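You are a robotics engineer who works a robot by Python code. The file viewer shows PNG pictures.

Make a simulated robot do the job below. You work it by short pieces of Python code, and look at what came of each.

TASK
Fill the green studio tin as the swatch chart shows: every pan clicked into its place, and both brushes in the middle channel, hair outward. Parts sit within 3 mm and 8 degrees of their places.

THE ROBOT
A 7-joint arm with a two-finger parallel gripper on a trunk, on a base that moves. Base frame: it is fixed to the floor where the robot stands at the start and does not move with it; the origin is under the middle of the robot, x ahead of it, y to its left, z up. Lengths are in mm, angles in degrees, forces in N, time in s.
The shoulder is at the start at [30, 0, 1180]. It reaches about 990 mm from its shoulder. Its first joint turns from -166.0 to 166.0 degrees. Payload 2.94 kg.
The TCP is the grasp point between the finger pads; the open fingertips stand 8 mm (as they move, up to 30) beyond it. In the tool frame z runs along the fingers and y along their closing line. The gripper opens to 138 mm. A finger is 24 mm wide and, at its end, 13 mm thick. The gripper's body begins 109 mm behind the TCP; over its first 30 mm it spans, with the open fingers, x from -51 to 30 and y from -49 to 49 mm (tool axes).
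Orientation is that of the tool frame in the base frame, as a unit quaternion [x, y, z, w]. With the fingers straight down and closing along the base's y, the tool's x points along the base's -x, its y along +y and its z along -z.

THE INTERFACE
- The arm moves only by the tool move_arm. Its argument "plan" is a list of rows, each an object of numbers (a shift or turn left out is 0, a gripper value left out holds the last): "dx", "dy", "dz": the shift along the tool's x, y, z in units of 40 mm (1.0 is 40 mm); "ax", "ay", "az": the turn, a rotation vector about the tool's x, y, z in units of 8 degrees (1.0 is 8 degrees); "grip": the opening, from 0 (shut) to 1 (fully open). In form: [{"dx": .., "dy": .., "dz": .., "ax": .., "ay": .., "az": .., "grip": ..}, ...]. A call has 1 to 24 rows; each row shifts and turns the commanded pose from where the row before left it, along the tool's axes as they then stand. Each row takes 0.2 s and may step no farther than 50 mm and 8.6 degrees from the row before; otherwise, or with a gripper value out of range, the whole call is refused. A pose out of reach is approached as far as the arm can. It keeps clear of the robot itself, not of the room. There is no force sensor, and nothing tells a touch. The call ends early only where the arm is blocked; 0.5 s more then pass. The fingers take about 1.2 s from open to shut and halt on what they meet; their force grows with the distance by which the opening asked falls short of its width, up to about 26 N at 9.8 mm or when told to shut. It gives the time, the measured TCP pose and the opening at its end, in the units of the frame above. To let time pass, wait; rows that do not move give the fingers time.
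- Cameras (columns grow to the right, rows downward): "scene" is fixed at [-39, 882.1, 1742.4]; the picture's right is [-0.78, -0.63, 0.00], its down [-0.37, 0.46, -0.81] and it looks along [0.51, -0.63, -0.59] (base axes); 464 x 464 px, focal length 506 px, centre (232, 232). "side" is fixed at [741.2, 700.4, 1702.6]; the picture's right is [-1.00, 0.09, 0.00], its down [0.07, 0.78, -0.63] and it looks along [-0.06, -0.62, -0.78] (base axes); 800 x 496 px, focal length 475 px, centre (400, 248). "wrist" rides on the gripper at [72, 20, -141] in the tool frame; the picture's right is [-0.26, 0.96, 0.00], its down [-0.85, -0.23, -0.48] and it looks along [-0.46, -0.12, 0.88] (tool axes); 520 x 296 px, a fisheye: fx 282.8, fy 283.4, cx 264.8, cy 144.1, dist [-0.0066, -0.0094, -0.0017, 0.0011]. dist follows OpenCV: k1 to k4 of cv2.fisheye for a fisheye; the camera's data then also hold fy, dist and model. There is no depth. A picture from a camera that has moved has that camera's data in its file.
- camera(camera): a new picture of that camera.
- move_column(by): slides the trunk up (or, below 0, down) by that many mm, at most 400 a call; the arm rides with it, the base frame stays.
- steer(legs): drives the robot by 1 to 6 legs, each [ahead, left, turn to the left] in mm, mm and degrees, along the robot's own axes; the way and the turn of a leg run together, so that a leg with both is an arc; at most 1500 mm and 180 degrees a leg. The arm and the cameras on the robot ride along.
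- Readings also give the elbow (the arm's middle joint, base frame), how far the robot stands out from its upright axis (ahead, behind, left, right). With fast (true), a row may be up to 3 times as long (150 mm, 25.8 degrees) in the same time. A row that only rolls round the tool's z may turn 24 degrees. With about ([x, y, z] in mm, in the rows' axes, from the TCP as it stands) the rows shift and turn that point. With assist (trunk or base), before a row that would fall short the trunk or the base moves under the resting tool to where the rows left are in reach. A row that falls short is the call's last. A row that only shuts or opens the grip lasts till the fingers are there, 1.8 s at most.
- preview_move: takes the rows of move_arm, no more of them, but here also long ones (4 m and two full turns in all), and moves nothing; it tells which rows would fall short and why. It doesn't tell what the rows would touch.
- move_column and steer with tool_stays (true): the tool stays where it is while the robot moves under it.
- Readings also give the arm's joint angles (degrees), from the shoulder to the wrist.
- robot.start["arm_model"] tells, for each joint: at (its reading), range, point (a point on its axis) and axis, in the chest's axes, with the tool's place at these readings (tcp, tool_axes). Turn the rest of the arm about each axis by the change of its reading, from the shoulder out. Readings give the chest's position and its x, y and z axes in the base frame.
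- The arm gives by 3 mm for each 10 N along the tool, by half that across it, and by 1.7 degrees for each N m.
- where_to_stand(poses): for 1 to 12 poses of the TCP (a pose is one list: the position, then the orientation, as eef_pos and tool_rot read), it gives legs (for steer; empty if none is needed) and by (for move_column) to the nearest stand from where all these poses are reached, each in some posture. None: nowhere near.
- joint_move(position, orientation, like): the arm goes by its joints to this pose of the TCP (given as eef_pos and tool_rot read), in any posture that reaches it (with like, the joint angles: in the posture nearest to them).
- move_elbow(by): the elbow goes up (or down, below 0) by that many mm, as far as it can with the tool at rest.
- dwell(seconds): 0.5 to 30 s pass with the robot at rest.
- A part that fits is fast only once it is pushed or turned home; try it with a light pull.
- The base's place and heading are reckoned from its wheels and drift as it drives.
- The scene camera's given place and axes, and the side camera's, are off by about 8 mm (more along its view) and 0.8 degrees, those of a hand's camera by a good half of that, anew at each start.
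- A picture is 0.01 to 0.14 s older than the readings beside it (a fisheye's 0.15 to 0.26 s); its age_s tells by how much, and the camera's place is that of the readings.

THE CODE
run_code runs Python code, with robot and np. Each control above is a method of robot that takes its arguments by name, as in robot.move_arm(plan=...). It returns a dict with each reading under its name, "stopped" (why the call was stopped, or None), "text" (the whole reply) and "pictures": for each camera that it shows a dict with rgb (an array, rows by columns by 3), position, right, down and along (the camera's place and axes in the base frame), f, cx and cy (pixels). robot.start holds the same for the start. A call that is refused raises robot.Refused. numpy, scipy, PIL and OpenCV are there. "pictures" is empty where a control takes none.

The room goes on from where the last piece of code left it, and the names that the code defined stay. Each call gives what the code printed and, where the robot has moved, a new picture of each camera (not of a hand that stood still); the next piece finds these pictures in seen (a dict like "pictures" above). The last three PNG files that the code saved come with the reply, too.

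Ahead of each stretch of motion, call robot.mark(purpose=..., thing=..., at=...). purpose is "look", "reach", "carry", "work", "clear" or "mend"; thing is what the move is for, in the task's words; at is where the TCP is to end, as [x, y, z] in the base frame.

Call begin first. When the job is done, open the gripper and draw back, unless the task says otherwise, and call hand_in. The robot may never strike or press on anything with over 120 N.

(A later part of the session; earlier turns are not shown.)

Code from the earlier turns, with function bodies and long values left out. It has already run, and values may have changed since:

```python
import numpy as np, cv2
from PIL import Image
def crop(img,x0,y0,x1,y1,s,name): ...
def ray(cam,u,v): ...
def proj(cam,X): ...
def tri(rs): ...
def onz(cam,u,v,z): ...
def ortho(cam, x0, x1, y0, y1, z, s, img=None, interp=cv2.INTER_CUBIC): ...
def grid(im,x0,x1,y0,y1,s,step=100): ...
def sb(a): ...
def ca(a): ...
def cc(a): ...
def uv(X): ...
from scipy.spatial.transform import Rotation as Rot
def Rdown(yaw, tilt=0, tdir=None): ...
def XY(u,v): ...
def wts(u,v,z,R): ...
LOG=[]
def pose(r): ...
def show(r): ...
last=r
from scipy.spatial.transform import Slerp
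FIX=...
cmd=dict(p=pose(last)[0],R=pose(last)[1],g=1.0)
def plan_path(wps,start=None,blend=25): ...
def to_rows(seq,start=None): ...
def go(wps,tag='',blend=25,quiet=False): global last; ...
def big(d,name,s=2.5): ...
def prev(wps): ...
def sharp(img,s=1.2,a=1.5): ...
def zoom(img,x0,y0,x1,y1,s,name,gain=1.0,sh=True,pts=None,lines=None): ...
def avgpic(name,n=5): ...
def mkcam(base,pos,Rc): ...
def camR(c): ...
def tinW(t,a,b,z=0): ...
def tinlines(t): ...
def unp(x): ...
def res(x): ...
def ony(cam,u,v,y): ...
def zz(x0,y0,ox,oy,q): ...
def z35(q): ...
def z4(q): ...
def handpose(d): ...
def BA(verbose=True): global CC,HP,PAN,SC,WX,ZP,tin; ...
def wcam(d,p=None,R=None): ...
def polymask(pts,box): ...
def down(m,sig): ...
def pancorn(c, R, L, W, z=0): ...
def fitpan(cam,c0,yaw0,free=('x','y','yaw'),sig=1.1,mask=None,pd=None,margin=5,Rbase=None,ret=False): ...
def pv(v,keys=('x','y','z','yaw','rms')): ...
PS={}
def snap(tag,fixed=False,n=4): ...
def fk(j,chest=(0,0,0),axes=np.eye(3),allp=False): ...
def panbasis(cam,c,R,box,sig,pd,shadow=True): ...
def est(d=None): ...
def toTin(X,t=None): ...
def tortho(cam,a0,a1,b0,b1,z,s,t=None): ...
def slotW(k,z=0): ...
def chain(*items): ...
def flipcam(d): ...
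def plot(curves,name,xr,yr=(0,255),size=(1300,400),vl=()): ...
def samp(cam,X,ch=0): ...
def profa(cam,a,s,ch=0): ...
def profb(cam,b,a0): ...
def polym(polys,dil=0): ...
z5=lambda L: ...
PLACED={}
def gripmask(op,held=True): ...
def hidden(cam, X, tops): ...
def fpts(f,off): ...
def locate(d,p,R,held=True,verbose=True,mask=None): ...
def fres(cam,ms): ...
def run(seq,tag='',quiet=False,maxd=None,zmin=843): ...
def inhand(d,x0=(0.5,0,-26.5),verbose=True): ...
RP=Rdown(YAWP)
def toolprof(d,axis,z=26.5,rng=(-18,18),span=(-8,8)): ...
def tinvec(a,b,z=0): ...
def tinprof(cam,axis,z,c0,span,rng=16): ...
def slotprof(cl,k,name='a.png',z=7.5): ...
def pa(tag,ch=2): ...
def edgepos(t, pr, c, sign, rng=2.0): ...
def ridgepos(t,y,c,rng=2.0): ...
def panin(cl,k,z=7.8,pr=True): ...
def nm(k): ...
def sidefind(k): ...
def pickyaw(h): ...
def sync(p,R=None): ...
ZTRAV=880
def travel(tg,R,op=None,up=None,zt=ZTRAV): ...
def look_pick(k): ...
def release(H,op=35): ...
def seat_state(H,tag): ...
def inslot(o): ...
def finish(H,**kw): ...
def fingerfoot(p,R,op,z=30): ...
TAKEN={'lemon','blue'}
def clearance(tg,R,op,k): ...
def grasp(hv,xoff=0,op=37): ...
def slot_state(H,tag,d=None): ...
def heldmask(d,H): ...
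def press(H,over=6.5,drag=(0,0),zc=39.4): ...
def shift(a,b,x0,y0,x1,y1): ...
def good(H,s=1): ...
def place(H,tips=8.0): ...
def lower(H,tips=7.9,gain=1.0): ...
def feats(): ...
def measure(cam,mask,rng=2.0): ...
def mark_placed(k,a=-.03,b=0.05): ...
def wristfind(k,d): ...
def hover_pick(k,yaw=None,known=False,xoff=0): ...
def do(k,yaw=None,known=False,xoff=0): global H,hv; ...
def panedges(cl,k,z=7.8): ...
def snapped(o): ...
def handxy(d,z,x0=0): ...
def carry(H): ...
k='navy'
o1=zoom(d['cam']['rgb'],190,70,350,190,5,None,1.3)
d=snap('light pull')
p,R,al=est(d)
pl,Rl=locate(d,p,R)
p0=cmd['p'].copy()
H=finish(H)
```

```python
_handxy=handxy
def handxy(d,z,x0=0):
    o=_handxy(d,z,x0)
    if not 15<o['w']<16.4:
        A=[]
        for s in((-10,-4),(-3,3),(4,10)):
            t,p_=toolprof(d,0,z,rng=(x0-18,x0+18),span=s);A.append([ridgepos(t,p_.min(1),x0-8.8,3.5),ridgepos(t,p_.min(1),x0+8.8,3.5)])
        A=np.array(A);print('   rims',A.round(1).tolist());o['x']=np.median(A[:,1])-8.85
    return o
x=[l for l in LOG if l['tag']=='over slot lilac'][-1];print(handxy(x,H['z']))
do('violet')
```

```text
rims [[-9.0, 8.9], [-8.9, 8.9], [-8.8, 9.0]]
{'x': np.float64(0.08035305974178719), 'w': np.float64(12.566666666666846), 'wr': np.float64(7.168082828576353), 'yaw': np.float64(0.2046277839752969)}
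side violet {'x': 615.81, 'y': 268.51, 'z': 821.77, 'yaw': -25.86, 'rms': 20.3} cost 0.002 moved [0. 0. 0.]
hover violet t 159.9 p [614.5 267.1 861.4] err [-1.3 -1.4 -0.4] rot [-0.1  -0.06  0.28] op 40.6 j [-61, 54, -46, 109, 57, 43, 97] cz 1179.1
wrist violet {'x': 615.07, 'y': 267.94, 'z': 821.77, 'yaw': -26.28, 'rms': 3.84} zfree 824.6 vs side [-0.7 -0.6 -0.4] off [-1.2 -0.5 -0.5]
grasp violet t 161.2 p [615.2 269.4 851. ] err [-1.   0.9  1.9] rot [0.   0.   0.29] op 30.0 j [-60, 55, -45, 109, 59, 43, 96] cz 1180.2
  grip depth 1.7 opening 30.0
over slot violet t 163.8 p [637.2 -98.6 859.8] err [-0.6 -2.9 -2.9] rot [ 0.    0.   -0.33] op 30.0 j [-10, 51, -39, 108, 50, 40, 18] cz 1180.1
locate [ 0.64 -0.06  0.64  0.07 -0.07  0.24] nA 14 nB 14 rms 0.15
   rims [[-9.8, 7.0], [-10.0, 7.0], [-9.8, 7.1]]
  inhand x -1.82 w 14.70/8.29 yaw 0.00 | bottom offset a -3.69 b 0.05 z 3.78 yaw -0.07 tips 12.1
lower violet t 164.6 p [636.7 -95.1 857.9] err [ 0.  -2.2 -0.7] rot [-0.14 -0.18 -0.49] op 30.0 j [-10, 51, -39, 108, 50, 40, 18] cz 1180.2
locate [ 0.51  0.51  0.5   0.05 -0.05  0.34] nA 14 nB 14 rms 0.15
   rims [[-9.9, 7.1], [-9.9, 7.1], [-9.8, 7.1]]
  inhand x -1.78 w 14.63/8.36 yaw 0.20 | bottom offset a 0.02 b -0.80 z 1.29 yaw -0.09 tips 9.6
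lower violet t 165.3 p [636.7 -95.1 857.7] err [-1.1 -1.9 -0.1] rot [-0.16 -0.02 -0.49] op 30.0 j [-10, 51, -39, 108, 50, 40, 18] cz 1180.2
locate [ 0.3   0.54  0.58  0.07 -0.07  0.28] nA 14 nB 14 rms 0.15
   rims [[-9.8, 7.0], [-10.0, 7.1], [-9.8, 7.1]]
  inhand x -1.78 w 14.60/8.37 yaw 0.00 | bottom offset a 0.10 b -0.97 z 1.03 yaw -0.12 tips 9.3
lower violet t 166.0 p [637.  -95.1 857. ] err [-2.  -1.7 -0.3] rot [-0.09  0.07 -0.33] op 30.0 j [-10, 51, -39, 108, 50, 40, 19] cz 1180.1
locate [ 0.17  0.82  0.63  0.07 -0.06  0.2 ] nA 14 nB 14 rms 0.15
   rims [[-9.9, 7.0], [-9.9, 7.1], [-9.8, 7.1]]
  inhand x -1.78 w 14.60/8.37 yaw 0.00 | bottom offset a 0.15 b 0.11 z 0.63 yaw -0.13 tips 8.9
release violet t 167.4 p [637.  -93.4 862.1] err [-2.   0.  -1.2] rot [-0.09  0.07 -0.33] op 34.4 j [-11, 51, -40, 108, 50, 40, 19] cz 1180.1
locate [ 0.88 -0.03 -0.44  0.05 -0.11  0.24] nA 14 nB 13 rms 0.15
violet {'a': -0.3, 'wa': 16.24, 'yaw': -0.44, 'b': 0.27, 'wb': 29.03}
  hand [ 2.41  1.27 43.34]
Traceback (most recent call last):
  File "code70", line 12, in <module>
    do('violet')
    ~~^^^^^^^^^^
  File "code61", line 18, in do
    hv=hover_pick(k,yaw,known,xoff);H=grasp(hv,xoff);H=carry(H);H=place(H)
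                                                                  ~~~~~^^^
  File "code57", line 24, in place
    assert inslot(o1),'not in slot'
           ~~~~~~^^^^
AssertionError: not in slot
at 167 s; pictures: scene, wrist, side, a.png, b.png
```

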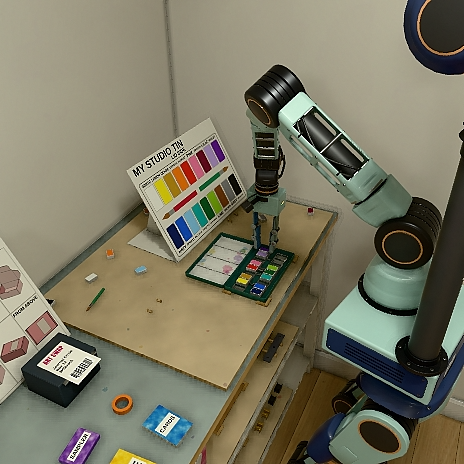

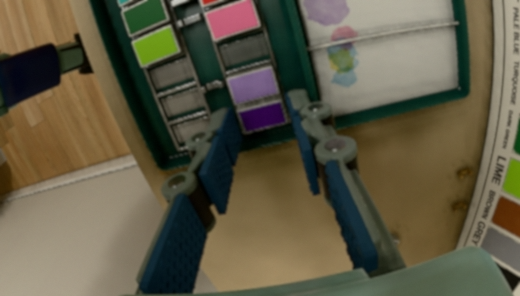

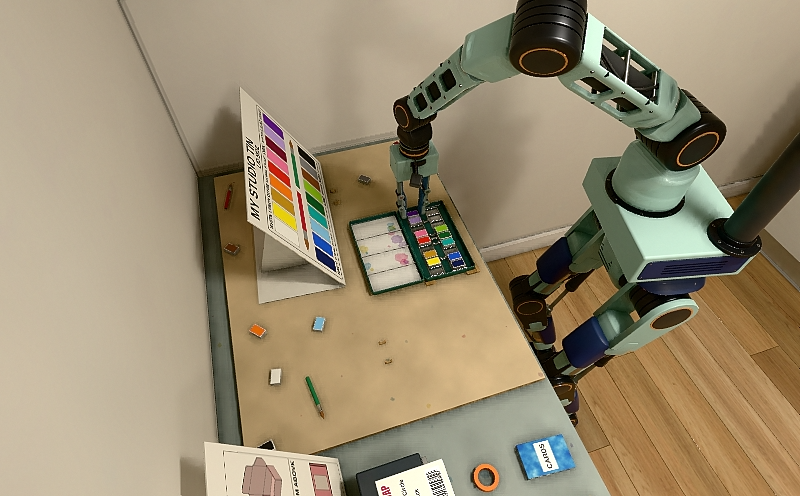

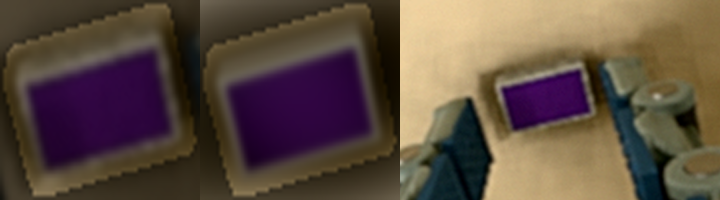

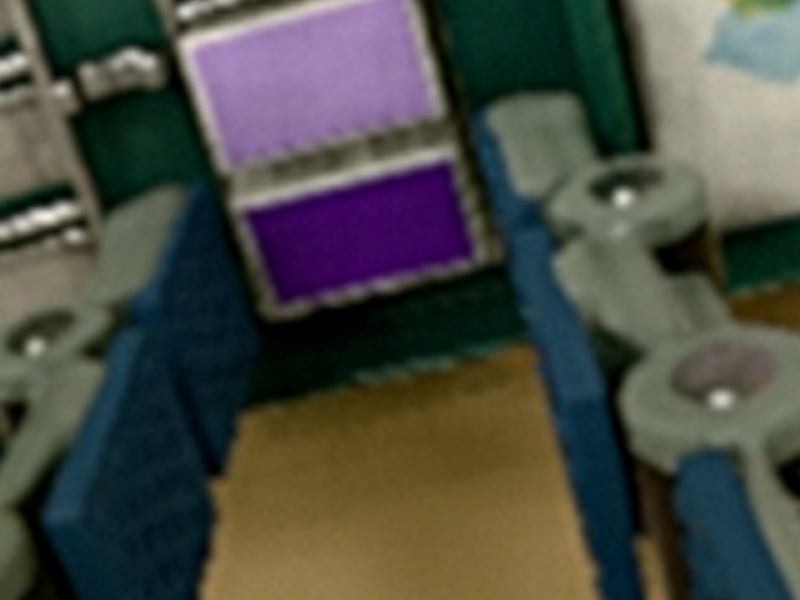

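```python
robot.mark(purpose='mend',thing='violet pan',at=slotW('violet',36).tolist())
H=finish(H,drag=(-7,0))
```

```text
press violet t 169.8 p [636.9 -99.6 855.5] err [-1.9 -1.5  6. ] rot [ 0.    0.   -0.33] op 0.1 j [-9, 52, -39, 107, 50, 40, 18] cz 1180.0
  pressed to hand z 36.8 (seat 36.0)
lift violet t 170.7 p [637.9 -99.2 866.5] err [-0.9 -1.1 -2.5] rot [-0.02  0.16 -0.33] op 40.6 j [-10, 50, -40, 108, 49, 41, 19] cz 1178.5
locate [ 0.43  1.93  0.61  0.08 -0.06  0.22] nA 14 nB 14 rms 0.15
violet {'a': -0.2, 'wa': 17.86, 'yaw': 0.58, 'b': 0.11, 'wb': 28.81}
  hand [-1.4   0.18 47.97]
SNAPPED violet
at 171 s; pictures: scene, wrist, side, b.png
```

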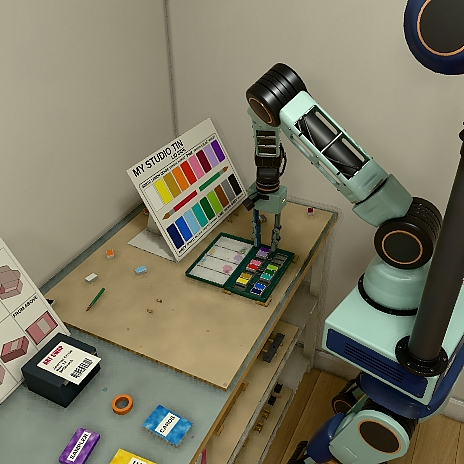

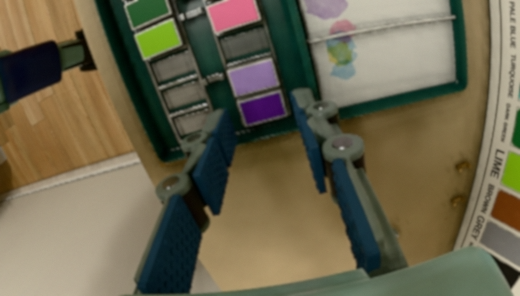

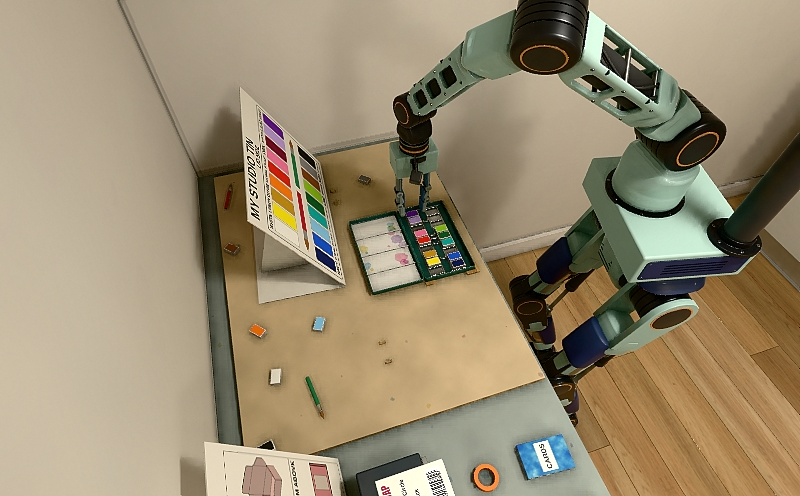

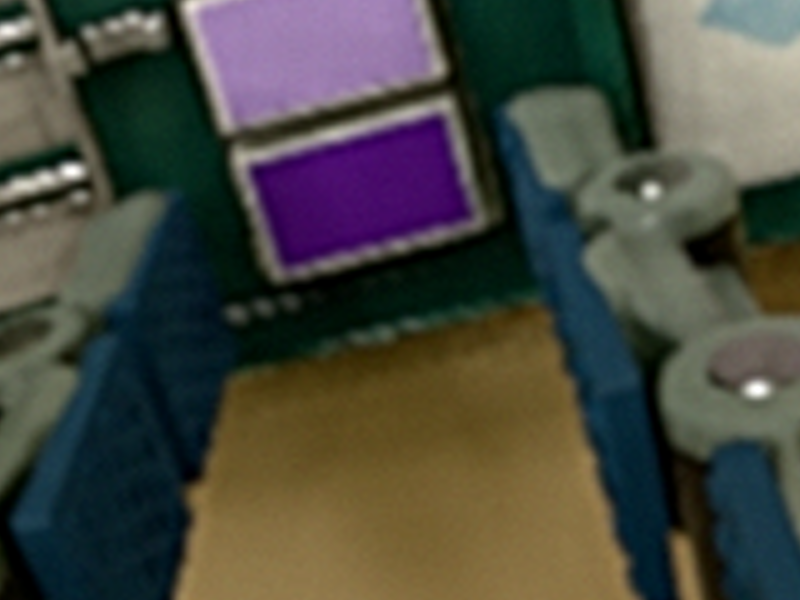

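```python
DEPTH=3.5
def grasp(hv,xoff=0,op=37):
    assert hv['ok']
    h=hv['h'];k=hv['k']
    cy=cmd['R'].as_matrix()[:,1];cur=np.degrees(np.arctan2(cy[1],cy[0]));dy=(h['yaw']-cur+90)%180-90
    assert abs(dy)<12
    R=Rot.from_euler('z',dy,degrees=True)*cmd['R'];tg=np.array([h['x'],h['y'],ZP+30-DEPTH])+R.apply([xoff,0,0]);dl=tg-hv['p']
    cl_=clearance(tg,R,max(op,last['opening']),k);assert min(cl_)>2,cl_
    run(chain([dict(p=cmd['p']+dl*[1,1,.4],R=R,v=10),dict(p=cmd['p']+dl,op=op,v=8),dict(n=1.3)]),'down '+k,maxd=25,zmin=840,quiet=True)
    p,R,al=est();dep=30-(p[2]-ZP);assert dep>0,dep
    if dep<2.6: print('  shallow',round(dep,1));run(chain([dict(p=cmd['p']+[0,0,dep-3.7],n=1)],[dict(n=1)],26),'grasp '+k,maxd=5,zmin=840)
    else: run(chain(26),'grasp '+k,maxd=1,zmin=840)
    p,R,al=est();zi=p[2]-ZP;print('  grip depth',round(30-zi,1),'opening',last['opening'])
    assert 28.5<last['opening']<31.5
    TAKEN.add(k)
    return dict(k=k,z=zi,p=p,R=R,x0=-xoff)
p,R,al=est();sync(p,R)
hv=hover_pick('grey',known=True);H=grasp(hv);H=carry(H)
t,p_=toolprof(H['d'],0,H['z']);plot([(t,p_[:,0]),(t,p_[:,2])],'c.png',(-18,18),vl=[H['x']-8.8,H['x']+8.8])
```

```text
hover grey t 173.1 p [ 749.4 -237.7  864.4] err [-1.4  0.4  2.6] rot [ 0.17 -0.3   0.25] op 40.6 j [6, 72, -48, 65, 52, 64, 68] cz 1178.7
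wrist grey {'x': 750.22, 'y': -238.96, 'z': 821.77, 'yaw': -30.2, 'rms': 4.03} zfree 825.8 vs side [-0.5 -0.9  2.3] off [-0.5  0.5  2.1]
grasp grey t 174.6 p [ 751.8 -238.   848. ] err [1.1 1.5 1.9] rot [ 0.31 -0.08  0.2 ] op 30.2 j [6, 74, -48, 64, 54, 63, 65] cz 1180.4
  grip depth 3.8 opening 30.2
over slot grey t 176.9 p [584.4 -86.6 861.2] err [ 2.1 -1.  -1.5] rot [-0.18  0.14 -0.01] op 30.2 j [-10, 46, -38, 119, 52, 34, 13] cz 1179.0
locate [-0.06  0.63 -0.05  0.01 -0.05  0.02] nA 18 nB 12 rms 0.12
   rims [[-10.6, 7.3], [-10.6, 7.2], [-10.7, 7.1]]
  inhand x -1.65 w 10.73/6.34 yaw -0.20 | bottom offset a -2.14 b 1.10 z 6.52 yaw -0.01 tips 12.7
at 177 s; pictures: scene, wrist, side, a.png, b.png, c.png
```

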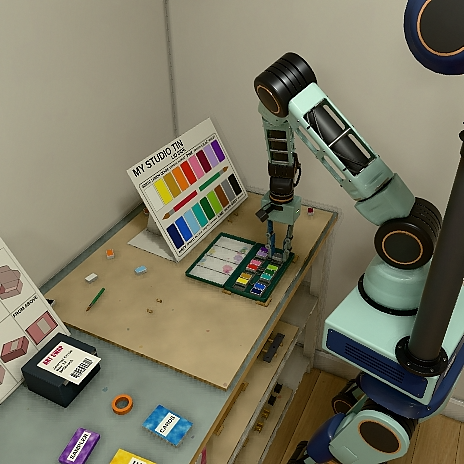

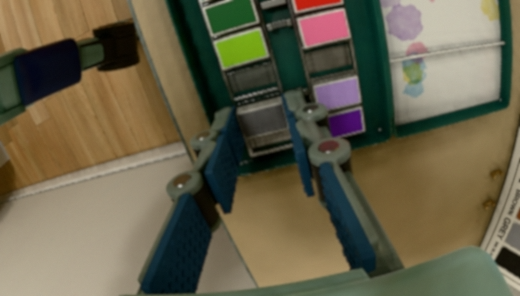

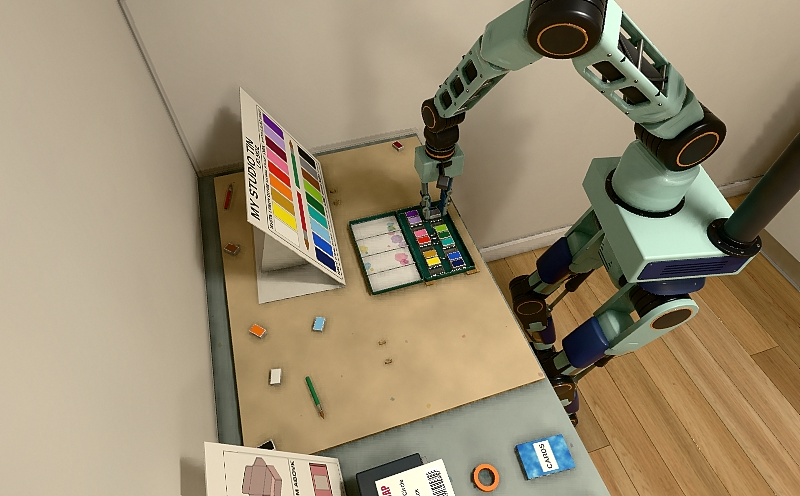

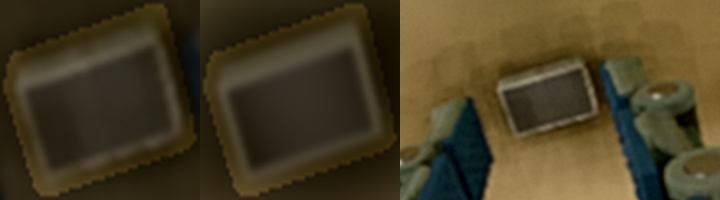

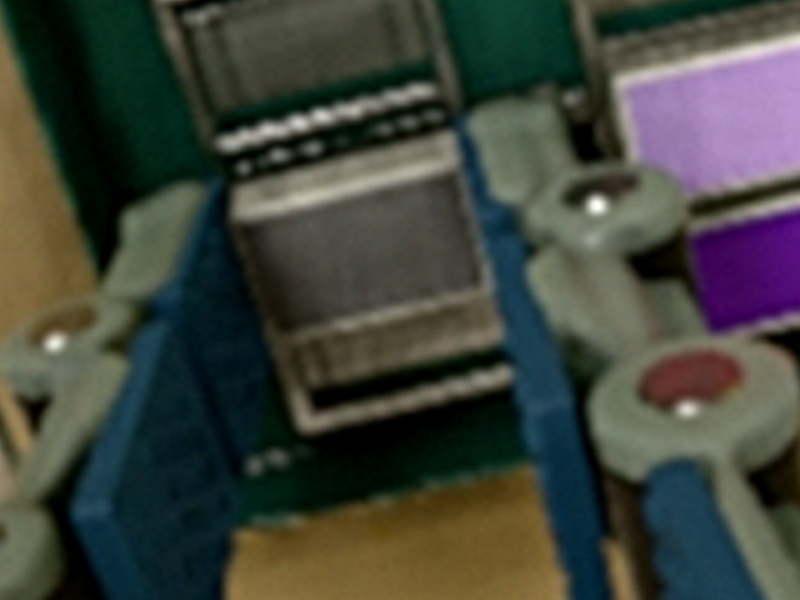

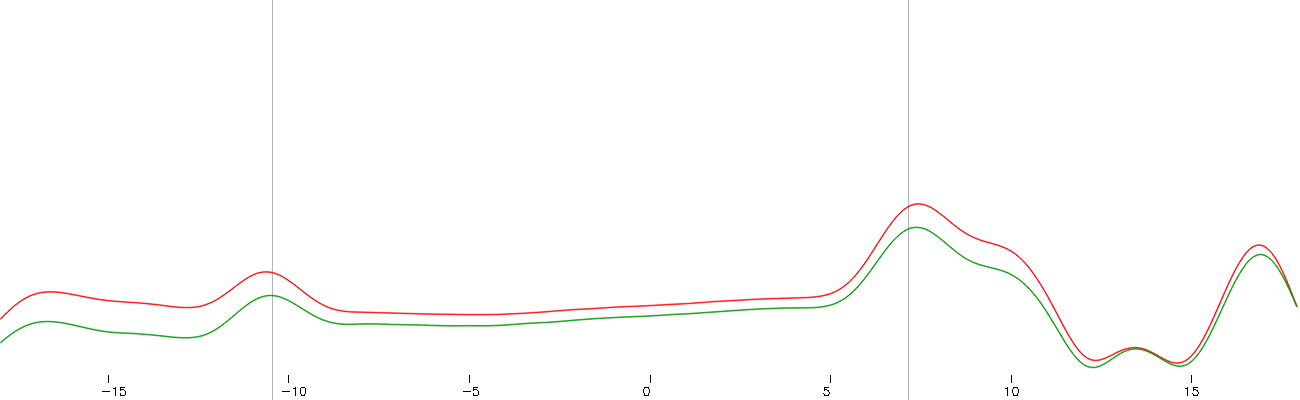

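```python
H=place(H)
```

```text
lower grey t 177.8 p [582.  -85.5 858.5] err [ 1.5 -0.9  0.6] rot [-0.18  0.14 -0.01] op 30.2 j [-10, 46, -38, 119, 53, 33, 12] cz 1178.9
locate [-0.27  0.57 -0.88  0.06  0.02  0.02] nA 18 nB 12 rms 0.12
  inhand x -1.70 w 15.87/8.92 yaw -29.06 | bottom offset a -0.19 b -1.39 z 1.64 yaw -0.03 tips 7.9
lower grey t 178.5 p [582.4 -87.2 857.3] err [ 0.3 -2.7 -0.6] rot [-0.18  0.14 -0.01] op 30.2 j [-10, 46, -38, 119, 53, 33, 12] cz 1178.9
locate [-0.06  1.55 -0.27  0.1   0.01  0.07] nA 17 nB 12 rms 0.11
   rims [[-10.6, 7.3], [-10.6, 7.2], [-10.6, 7.2]]
  inhand x -1.65 w 14.47/8.26 yaw -24.35 | bottom offset a -0.70 b -0.10 z 1.56 yaw -0.04 tips 7.8
release grey t 180.1 p [583.3 -86.  862.5] err [ 1.2 -1.5 -1.4] rot [-0.18  0.14 -0.17] op 35.8 j [-11, 46, -38, 119, 52, 34, 13] cz 1178.9
locate [-0.01  1.04 -0.24  0.08 -0.01  0.07] nA 17 nB 12 rms 0.11
grey {'a': 0.26, 'wa': 17.49, 'yaw': 0.27, 'b': 0.2, 'wb': 28.82}
  hand [ 1.24  1.3  42.9 ]
press grey t 181.7 p [580.6 -85.2 854.7] err [-0.5  0.8  4.2] rot [-0.07 -0.09 -0.17] op 0.1 j [-9, 46, -37, 119, 53, 33, 12] cz 1179.7
  pressed to hand z 36.4 (seat 36.0)
lift grey t 183.0 p [581.2 -86.3 868.4] err [ 0.1 -0.3 -1.6] rot [-0.07 -0.09 -0.01] op 40.8 j [-11, 45, -40, 120, 52, 35, 12] cz 1180.1
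locate [ 0.65 -0.34  0.43  0.05 -0.02 -0.03] nA 18 nB 12 rms 0.1
grey {'a': 0.04, 'wa': 17.53, 'yaw': 0.36, 'b': 0.16, 'wb': 28.63}
  hand [-0.48 -0.36 49.91]
SNAPPED grey
at 183 s; pictures: scene, wrist, side, b.png
```

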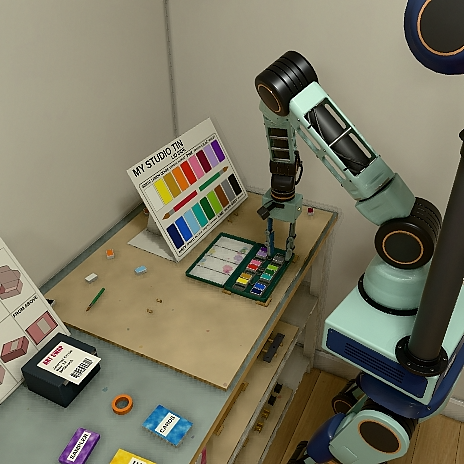

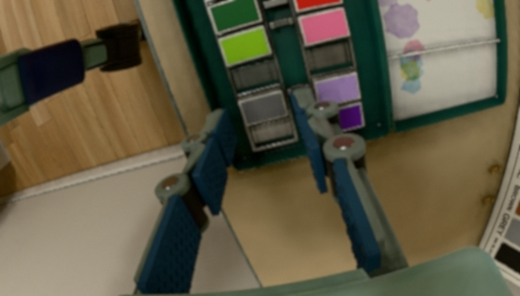

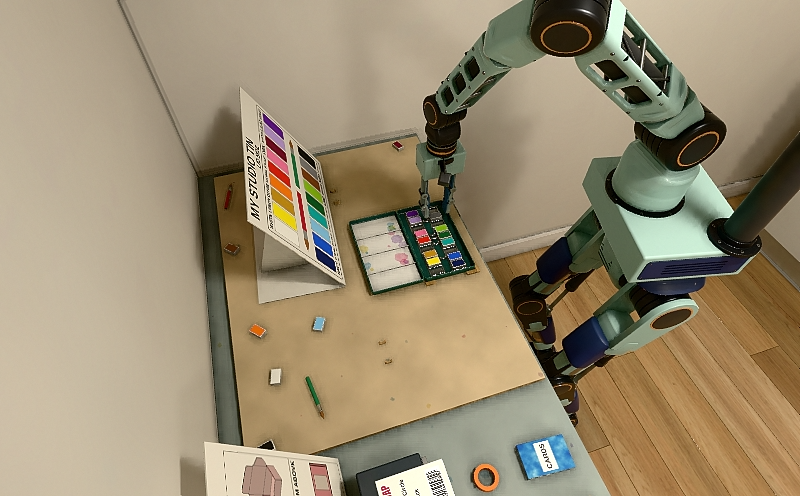

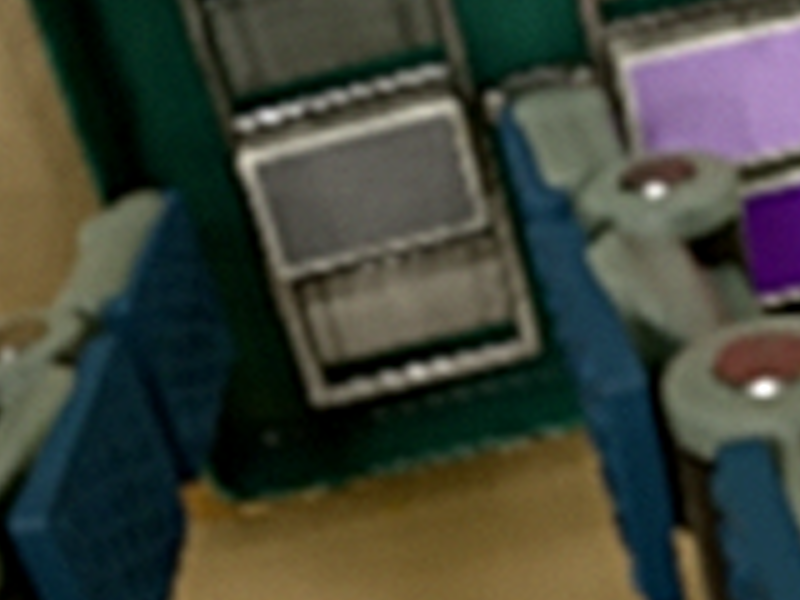

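```python
th=np.radians(12.2)
def uvz(X): return np.array([X[0]*np.cos(th)+X[1]*np.sin(th),-X[0]*np.sin(th)+X[1]*np.cos(th),X[2]])
def UV(u,v,z): return np.array([*XY(u,v),z])
SC['rgb']=avgpic('side',4)['rgb'];CC['rgb']=avgpic('scene',4)['rgb']
sb=lambda a:(190+a[0]/3-.5,70+a[1]/3-.5);ca=lambda a:(110+a[0]/6-.5,105+a[1]/6-.5);cc=lambda a:(a[0]/3-.5,180+a[1]/3-.5)
for n,a,b in (('TL',(172,455),ca((98,395))),('TR',(150,50),ca((597,72))),('BL',(466,645),ca((410,945))),('BR',(389,272),ca((828,550))),('baseback',(207,699),ca((105,830))),('boardFL',(1063,922),cc((682,622))),('boardFR',(680,196),cc((998,100)))):
    X,e=tri([ray(SC,*sb(a)),ray(CC,*b)]);print(n,uvz(X).round(0),np.round(e,1))
for k in('crimson','brown','orange','white','sky'): print(k,uvz([PS[k]['x'],PS[k]['y'],ZP]).round(0),round(PS[k]['yaw']-12.2))
zoom(FIX[0]['side']['rgb'],100,0,430,230,4,'a.png',1.3,sh=False)
zoom(FIX[0]['scene']['rgb'],140,0,400,400,3,'b.png',1.3,sh=False)
zoom(FIX[0]['scene']['rgb'],0,220,140,420,6,'c.png',1.3,sh=False)
```

```text
TL [ 963.  -88. 1073.] [0.3 0.3]
TR [ 933. -503. 1076.] [0.1 0.1]
BL [811. -79. 813.] [1.3 1.3]
BR [ 784. -497.  816.] [3.7 3.7]
baseback [1002.  -91.  811.] [1. 1.]
boardFL [484. 246. 810.] [1.4 1.4]
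boardFR [ 489. -530.  811.] [1.9 1.9]
crimson [ 557. -497.  822.] -68
brown [1043. -256.  822.] -43
orange [1011.  -19.  822.] -46
white [990.  92. 822.] 78
sky [886.   3. 822.] 64
at 183 s; pictures: a.png, b.png, c.png
```

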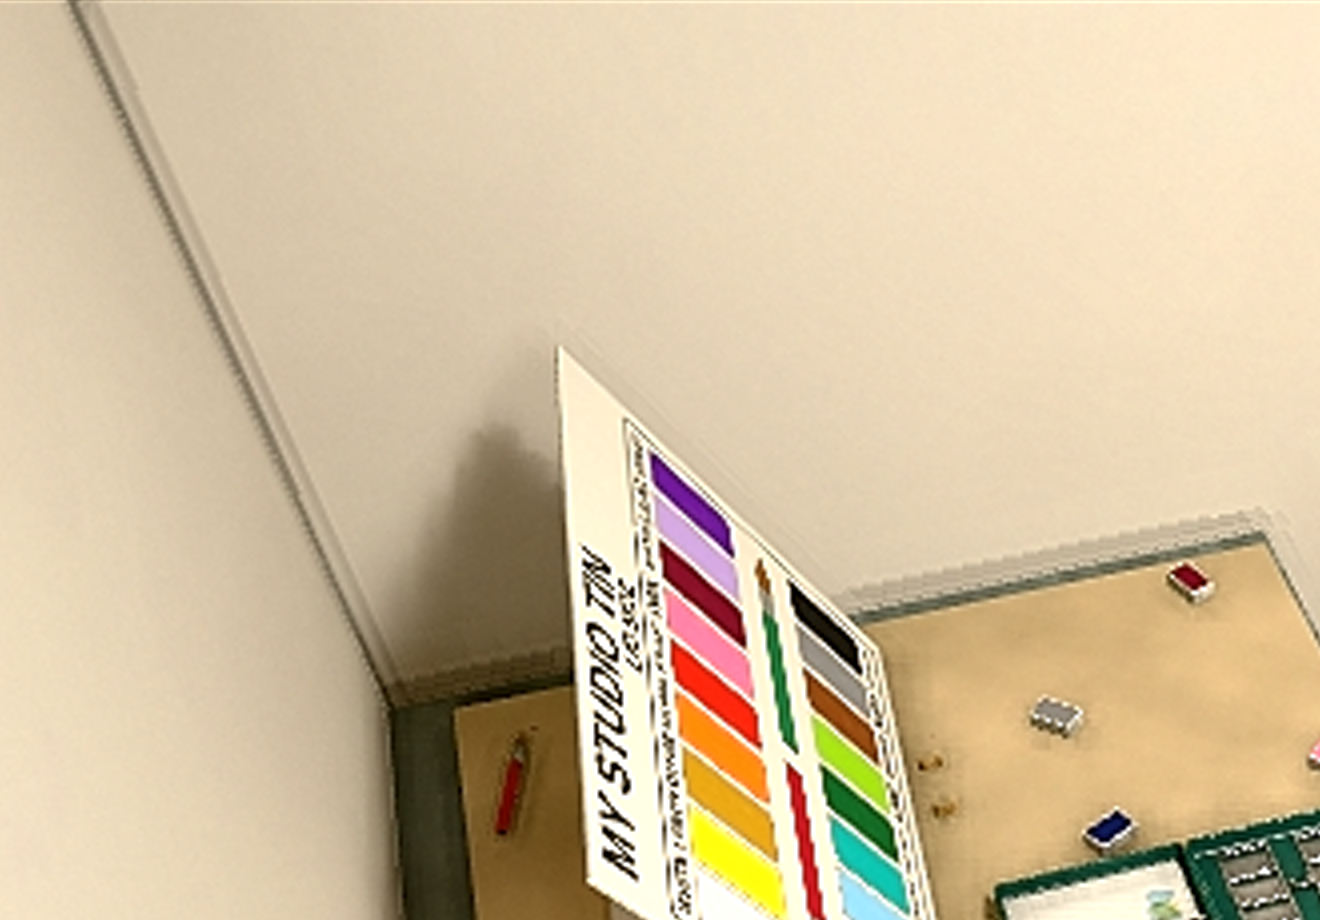

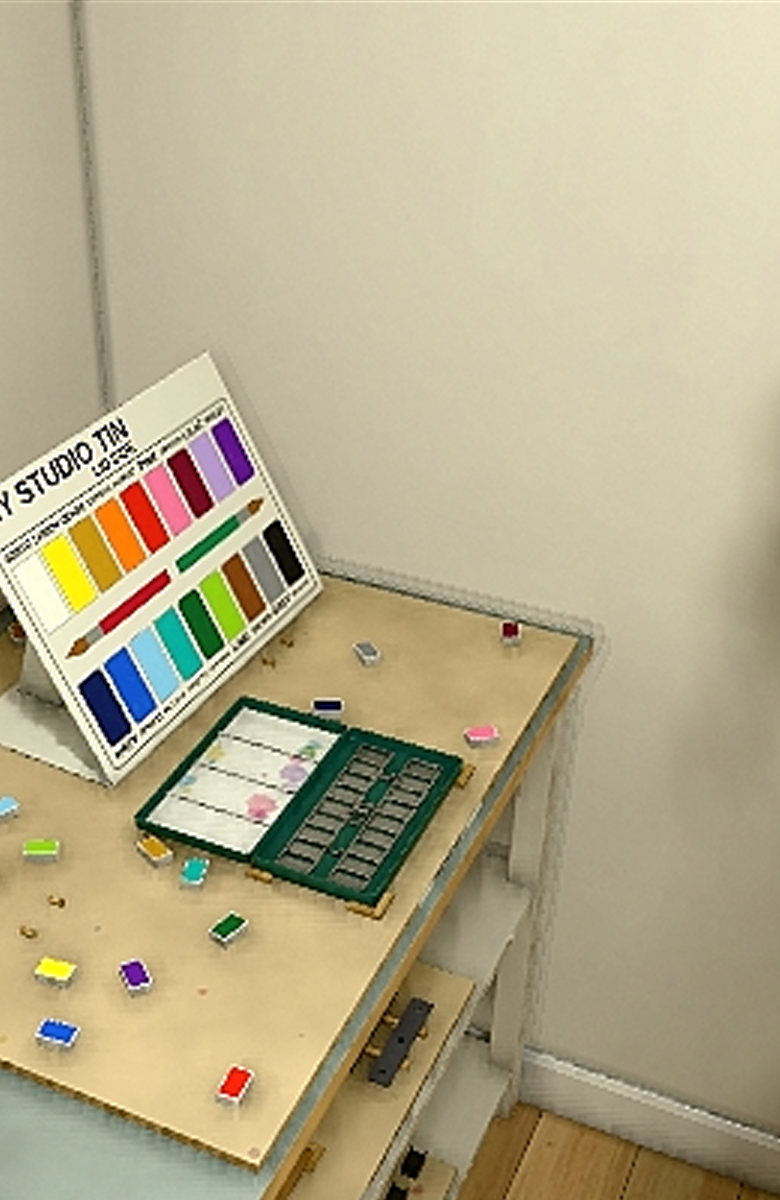

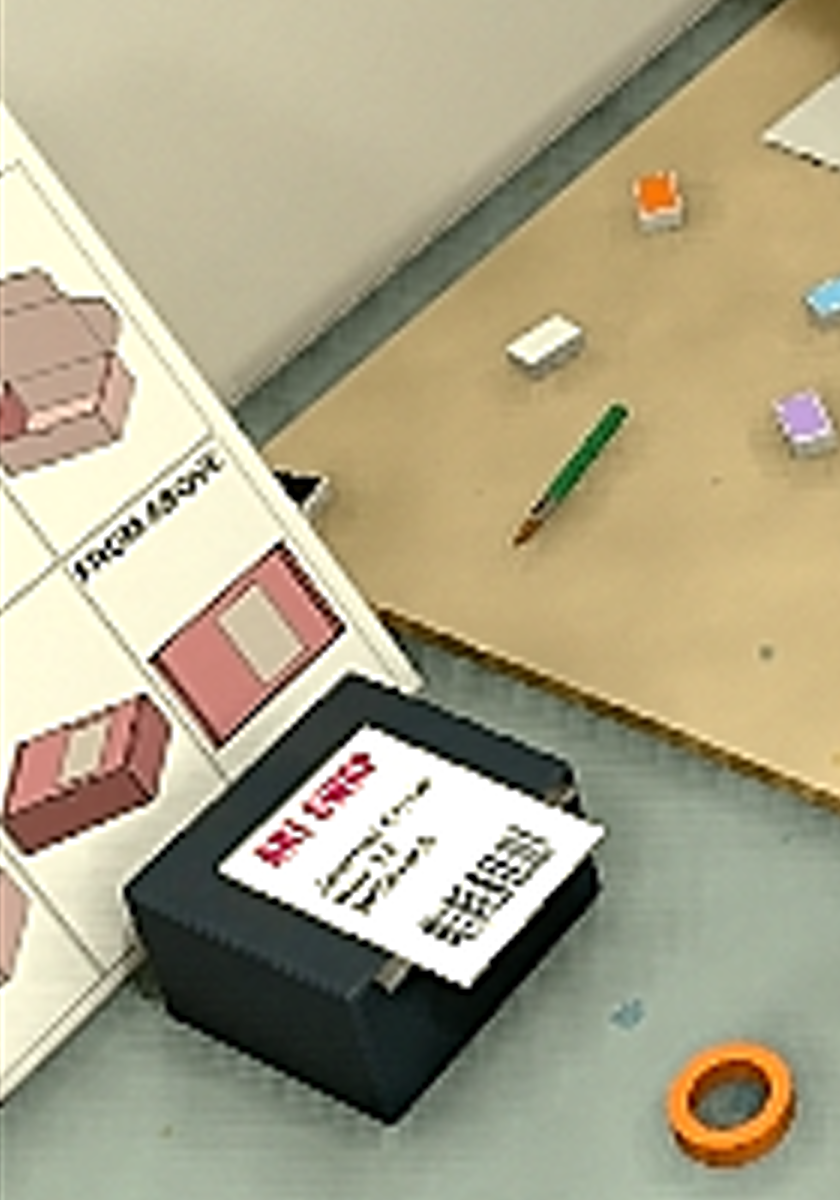

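```python
def plane(cam,a,b):
    o,d1_=ray(cam,*a);_,d2_=ray(cam,*b);n=np.cross(d1_,d2_);n/=np.linalg.norm(n);return n,n@o
n1,c1=plane(SC,(100+78/4,0),(100+388/4,700/4));n2,c2=plane(CC,(140+76/3,0),(140+107/3,400/3))
for z in(820,1000,1200):
    xy=np.linalg.solve([n1[:2],n2[:2]],[c1-n1[2]*z,c2-n2[2]*z]);print('corner',uvz([*xy,z]).round(0))
print('baseboard floor',uvz(onz(CC,140+545/3,1110/3,0)).round(0),uvz(onz(CC,140+730/3,1195/3,0)).round(0),uvz(onz(SC,500+30/2.5,642/2.5,0)).round(0))
print('table right edge',uvz(onz(SC,100+1265/4,532/4,803)).round(0),uvz(onz(SC,100+395/4,706/4,803)).round(0))
print('back edge',uvz(onz(SC,190+84/3,70+1115/3,803)).round(0))
# poster right edge
n1,c1=plane(SC,(190+44/3,400+125/3),(190+445/3,400+175/3));n2,c2=plane(CC,(0,220+100/6),(425/6,220+685/6))
for z in(803,900,1000,1100):
    xy=np.linalg.solve([n1[:2],n2[:2]],[c1-n1[2]*z,c2-n2[2]*z]);print('poster edge',uvz([*xy,z]).round(0))
print('poster top',[uvz(onz(SC,190+44/3,400+125/3,z)).round(0) for z in(1000,1050,1100)],'bottom',uvz(onz(CC,425/6,220+685/6,803)).round(0))
print('black',uvz(onz(SC,190+245/3,400+120/3,ZP)).round(0),uvz(onz(CC,325/6,220+478/6,ZP)).round(0))
print('green brush',uvz(onz(SC,*sb((352,922)),815)).round(0),uvz(onz(SC,*sb((401,1046)),813)).round(0))
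print('red brush',uvz(onz(SC,100+502/4,835/4,815)).round(0),uvz(onz(SC,100+531/4,712/4,813)).round(0))
print('box',uvz(tri([ray(SC,190+690/3,400+160/3),ray(CC,575/6,220+770/6)])[0]).round(0),uvz(tri([ray(SC,190+500/3,400+222/3),ray(CC,350/6,220+675/6)])[0]).round(0))
print('fin',uvz(onz(SC,205+345/6,160+672/6,813)).round(0),uvz(onz(SC,205+610/6,160+622/6,813)).round(0),uvz(onz(CC,110+36.5,180+50,813)).round(0))
n1,c1=plane(SC,(205+345/6,160+670/6),(205+365/6,160+440/6));n2,c2=plane(CC,(110+36.5,180+50),(110+39.5,180+33.5))
for z in(813,900,1000):
    xy=np.linalg.solve([n1[:2],n2[:2]],[c1-n1[2]*z,c2-n2[2]*z]);print('fin edge',uvz([*xy,z]).round(0))
print('shoulder',uvz(np.array(last['chest position'])+[30,0,0]).round(0))
```

```text
corner [1115. -570.  820.]
corner [1114. -569. 1000.]
corner [1112. -567. 1200.]
baseboard floor [ 454. -555.    0.] [ 185. -530.    0.] [  -1. -551.    0.]
table right edge [ 482. -550.  803.] [1107. -549.  803.]
back edge [1110.  179.  803.]
poster edge [970. 245. 803.]
poster edge [1041.  238.  900.]
poster edge [1114.  231. 1000.]
poster edge [1187.  225. 1100.]
poster top [array([1077.,  248., 1000.]), array([1063.,  267., 1050.]), array([1048.,  287., 1100.])] bottom [906. 274. 803.]
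black [1013.  212.  822.] [1014.  211.  822.]
green brush [932. 110. 815.] [918. 198. 813.]
red brush [1046. -393.  815.] [1018. -504.  813.]
box [773. 324. 870.] [882. 324. 869.]
fin [ 982. -170.  813.] [ 881. -163.  813.] [ 985. -170.  813.]
fin edge [ 983. -167.  813.]
fin edge [ 959. -168.  900.]
fin edge [ 931. -170. 1000.]
shoulder [ 205.   24. 1180.]
at 183 s; pictures: none, as the robot has not moved
```

```python
do('crimson',yaw=PS['crimson']['yaw']+90)
```

```text
side crimson {'x': 649.53, 'y': -367.61, 'z': 821.77, 'yaw': -55.7, 'rms': 18.28} cost 0.007 moved [-0.   0.1 -0.2]
hover crimson t 186.9 p [ 650.9 -367.7  863. ] err [ 1.4 -0.1  1.2] rot [-0.21  0.29  0.26] op 40.8 j [34, 63, -18, 66, 19, 54, -89] cz 1179.6
wrist crimson {'x': 651.07, 'y': -368.48, 'z': 821.77, 'yaw': -56.42, 'rms': 2.87} zfree 824.0 vs side [ 1.5 -0.9 -0.7] off [ 1.4 -0.3  2.2]
grasp crimson t 188.8 p [ 649.6 -369.   847.7] err [-0.1 -0.8  1.6] rot [ 0.04  0.25 -0.12] op 30.1 j [34, 64, -18, 66, 20, 53, -88] cz 1179.6
  grip depth 4.3 opening 30.1
over slot crimson t 192.7 p [625.3 -52.9 862.2] err [-3.   0.1 -0.5] rot [-0.05 -0.25  0.31] op 30.1 j [-16, 48, -39, 113, 51, 37, 20] cz 1179.9
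locate [ 0.16  1.16 -0.53  0.09  0.03  0.03] nA 24 nB 17 rms 0.12
  inhand x -0.65 w 15.50/8.86 yaw 0.00 | bottom offset a 1.53 b -1.34 z 6.77 yaw 0.42 tips 12.5
lower crimson t 193.6 p [628.1 -53.5 858.1] err [-1.6  1.5 -0.1] rot [ 0.02 -0.16  0.4 ] op 30.1 j [-15, 49, -38, 112, 51, 37, 20] cz 1179.9
locate [-0.15  0.75 -0.35  0.13  0.07  0.1 ] nA 24 nB 16 rms 0.14
  inhand x -0.68 w 15.57/8.89 yaw -0.20 | bottom offset a -0.29 b 0.07 z 3.07 yaw 0.58 tips 8.8
release crimson t 195.0 p [627.3 -55.5 864. ] err [-2.4 -0.5 -0.2] rot [ 0.02 -0.16  0.08] op 34.7 j [-15, 48, -39, 113, 51, 38, 21] cz 1179.9
locate [-0.25  1.29 -1.75  0.16  0.04  0.05] nA 24 nB 16 rms 0.12
crimson {'a': 0.13, 'wa': 17.66, 'yaw': -0.76, 'b': 0.22, 'wb': 28.69}
  hand [-0.99 -0.57 43.57]
press crimson t 196.6 p [629.2 -54.5 856. ] err [-0.8 -0.6  5.9] rot [-0.13 -0.34 -0.01] op 0.0 j [-15, 49, -38, 112, 52, 37, 20] cz 1180.5
  pressed to hand z 36.9 (seat 36.0)
lift crimson t 197.8 p [628.5 -54.7 869.6] err [-1.5 -0.8  0. ] rot [-0.2  -0.43 -0.01] op 41.5 j [-16, 48, -40, 113, 50, 38, 22] cz 1178.7
locate [-0.24  1.85 -0.04  0.12  0.05  0.07] nA 24 nB 18 rms 0.13
crimson {'a': -0.06, 'wa': 17.66, 'yaw': -0.67, 'b': -0.07, 'wb': 28.76}
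  hand [ 0.62  0.5  50.02]
SNAPPED crimson
at 198 s; pictures: scene, wrist, side, a.png, b.png
```

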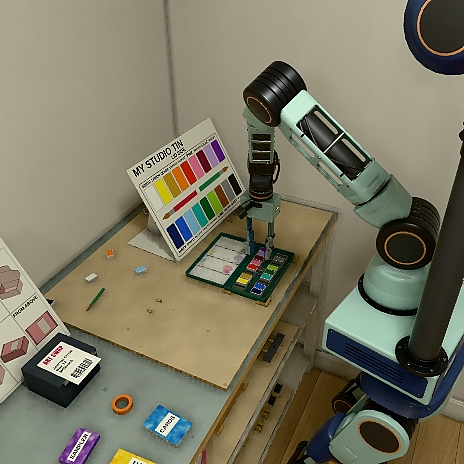

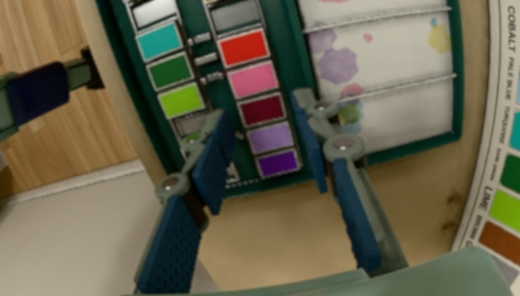

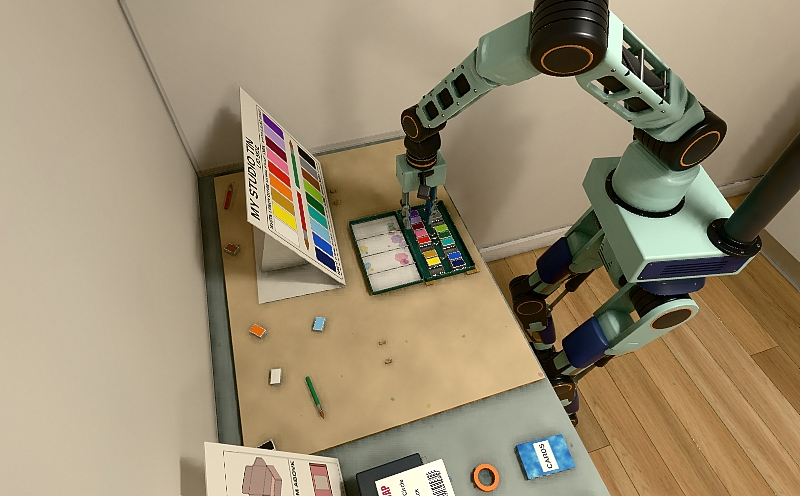

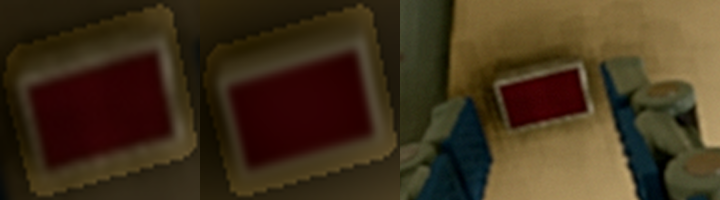

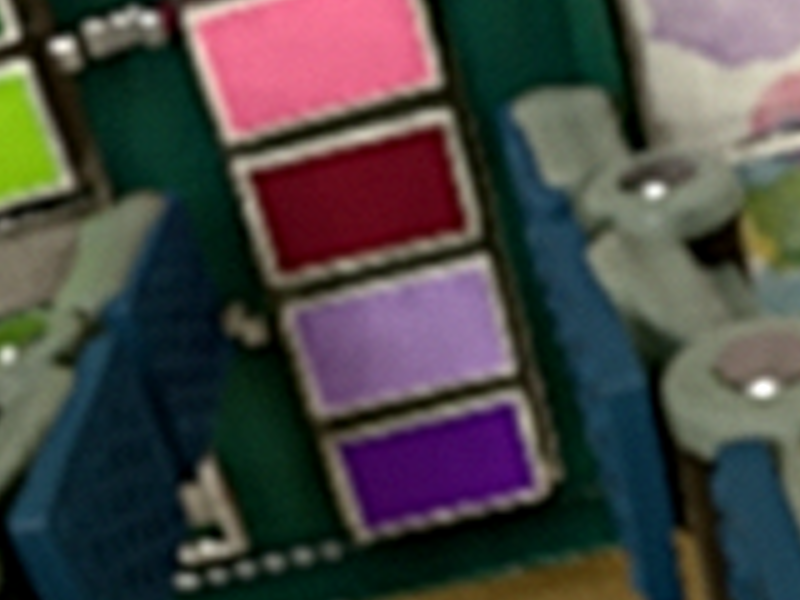

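```python
def boxpts(x,y,z,n=4):
    g=np.array(np.meshgrid(np.linspace(*x,n),np.linspace(*y,n),np.linspace(*z,n))).reshape(3,-1).T;return g
def handpts(op):
    ang=np.radians(np.arange(0,360,30))
    wr=np.vstack([np.stack([46*np.cos(ang),46*np.sin(ang),np.full(12,z)],1) for z in(-200,-230,-260,-290,-315)])
    return np.vstack([boxpts((-12,12),(-op/2-13,op/2+13),(0,30),3),boxpts((-15,15),(-op/2-24,op/2+24),(-109,0)),boxpts((-51,30),(-46,46),(-195,-109)),boxpts((45,92),(0,38),(-168,-128),3),wr])
def rectdist(P,o,e1,e2):
    l1=np.linalg.norm(e1);l2=np.linalg.norm(e2);a=e1/l1;b=e2/l2;D=P-o
    return np.linalg.norm(D-np.outer(np.clip(D@a,0,l1),a)-np.outer(np.clip(D@b,0,l2),b),axis=1)
def boxdist(P,lo,hi): return np.linalg.norm(np.maximum(np.maximum(np.array(lo)-P,P-np.array(hi)),0),axis=1)
CH=dict(BL=np.array([811,-79,812.]),BR=np.array([782,-495,812.]),TL=np.array([963,-88,1074.]))
def obst(P):
    Q=np.stack([P[:,0]*np.cos(th)+P[:,1]*np.sin(th),-P[:,0]*np.sin(th)+P[:,1]*np.cos(th),P[:,2]],1)
    o=dict(backwall=(1110-Q[:,0]).min(),rightwall=(Q[:,1]+563).min(),poster=rectdist(Q,np.array([906,270,803.]),np.array([160,-8,270.]),np.array([0,400,0.])).min(),box=boxdist(Q,(740,320,800),(885,460,875)).min())
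    if CH: o['chart']=rectdist(Q,CH['BL'],CH['BR']-CH['BL'],CH['TL']-CH['BL']).min()
    return o
def armpts(p,R,sh=None):
    sh=np.array(last['chest position'])+[30,0,0] if sh is None else sh;w=p+R.apply([0,0,-272]);dv=w-sh;D=np.linalg.norm(dv);n=dv/D
    a=(361.6**2-351.6**2+D**2)/(2*D);h=np.sqrt(max(361.6**2-a*a,0));up=np.array([0,0,1.])-n*n[2];up/=np.linalg.norm(up);el=sh+a*n+h*up*.8
    return np.array([w+(el-w)*t for t in np.linspace(0,1,10)]),D
def check(seq,verbose=True,sh=None):
    best={};Dm=0
    for p,R,g in seq:
        o=obst(p+R.apply(handpts(g*138)));fa,D=armpts(p,R,sh);Dm=max(Dm,D)
        for k_,v_ in obst(fa).items(): o[k_]=min(o[k_],v_-46)
        for k_,v_ in o.items(): best[k_]=min(best.get(k_,1e9),v_)
    if verbose: print('clearances',{k_:round(float(v_)) for k_,v_ in best.items()},'wrist reach',round(Dm))
    return min(best.values()),Dm
def via(wps,pts):
    # insert via points between the lift-off and the approach
    return wps[:2]+[dict(p=np.array(q,float)) if not isinstance(q,dict) else q for q in pts]+wps[2:]
def route(tg,R,vias=(),op=None,up=None,zt=ZTRAV,appr=None):
    p0=cmd['p'];pts=[np.array(q,float) for q in vias];nxt=pts[0] if pts else tg;prv=pts[-1] if pts else p0
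    un=lambda a:a*[1,1,0]/np.linalg.norm(a[:2])
    a=p0+[0,0,up if up is not None else max(8,(zt-p0[2])*.55)];b=p0+un(nxt-p0)*30;b[2]=max(zt,a[2]+10)
    c=tg-un(tg-prv)*25;c[2]=max(zt,tg[2]+14)
    if appr is not None: c=tg+appr
    P_=[b]+pts+[c];L=np.cumsum([0]+[np.linalg.norm(P_[i+1]-P_[i]) for i in range(len(P_)-1)]);sl=Slerp([0,L[-1]],Rot.concatenate([cmd['R'],R]))
    w=[dict(p=a,v=22),dict(p=b,v=35)]+[dict(p=P_[i],R=sl(L[i])) for i in range(1,len(P_))]+[dict(p=tg,v=24)]
    if op is not None: w[2]['op']=op
    return w
p,R,al=est();sync(p,R)
k='sky';g,cost=sidefind(k);assert cost<.05;PS[k]=g
seq=chain(route(np.array([g['x'],g['y'],ZP+40]),Rdown(pickyaw(g['yaw'])),[UV(770,10,885)],op=41),[dict(n=2)])
c_,D=check(seq);print(len(seq),robot.preview_move(plan=to_rows(seq))['text']);assert c_>12
robot.mark(purpose='reach',thing=nm(k),at=[g['x'],g['y'],ZP+27])
run(seq,'hover sky',maxd=500);hv=look_pick(k);H=grasp(hv)
def carry(H,vias=(),R=None):
    k=H['k'];sync(H['p'],H['R']);tg=slotW(k,43.5)-RP.apply([H['x0'],-.4,0])
    seq=chain(route(tg,RP,vias,up=18),[dict(n=2)]);c_,D=check(seq);assert c_>10
    robot.mark(purpose='carry',thing=nm(k),at=slotW(k,38).tolist())
    run(seq,'over slot '+k,maxd=800)
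    H['yawfix']=0.;slot_state(H,'over slot');H['xfix']=H['x'];zoom(H['d']['cam']['rgb'],190,70,350,190,5,'b.png',1.3);return H
H=carry(H,[UV(770,0,885)])
t,p_=toolprof(H['d'],0,H['z']);plot([(t,p_[:,0]),(t,p_[:,2])],'c.png',(-18,18),vl=[H['x']-8.8,H['x']+8.8])
```

```text
side sky {'x': 865.32, 'y': 190.64, 'z': 821.77, 'yaw': 76.85, 'rms': 12.22} cost 0.002 moved [ 0.  -0.   0.2]
clearances {'backwall': 158, 'rightwall': 342, 'poster': 223, 'box': 263, 'chart': 26} wrist reach 683
13 every row is in reach
hover sky t 200.6 p [863.3 192.3 861.9] err [-2.   1.7  0.1] rot [0.04 0.34 0.3 ] op 41.5 j [-21, 74, -29, 45, 31, 66, 12] cz 1179.2
wrist sky {'x': 865.02, 'y': 190.47, 'z': 821.77, 'yaw': 76.68, 'rms': 4.65} zfree 823.5 vs side [-0.3 -0.2 -0.2] off [-2.5  0.7 -0.9]
grasp sky t 201.8 p [866.9 189.3 849.9] err [-0.6 -0.4  0.8] rot [0.04 0.34 0.46] op 30.3 j [-20, 76, -28, 43, 31, 66, 12] cz 1179.2
  grip depth 2.5 opening 30.3
clearances {'backwall': 167, 'rightwall': 414, 'poster': 233, 'box': 270, 'chart': 24} wrist reach 675
over slot sky t 204.7 p [557.   23.1 864.1] err [-1.6  1.8  1.4] rot [-0.13 -0.34 -0.17] op 30.3 j [-24, 40, -36, 129, 55, 27, 22] cz 1178.5
locate [ 0.27  0.35  0.28  0.05 -0.02  0.21] nA 25 nB 22 rms 0.13
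   rims [[-8.1, 9.8], [-8.0, 9.8], [-11.2, 9.9]]
  inhand x 0.98 w 13.70/7.91 yaw -7.16 | bottom offset a 3.84 b -0.24 z 7.60 yaw -0.02 tips 15.1
at 205 s; pictures: scene, wrist, side, a.png, b.png, c.png
```

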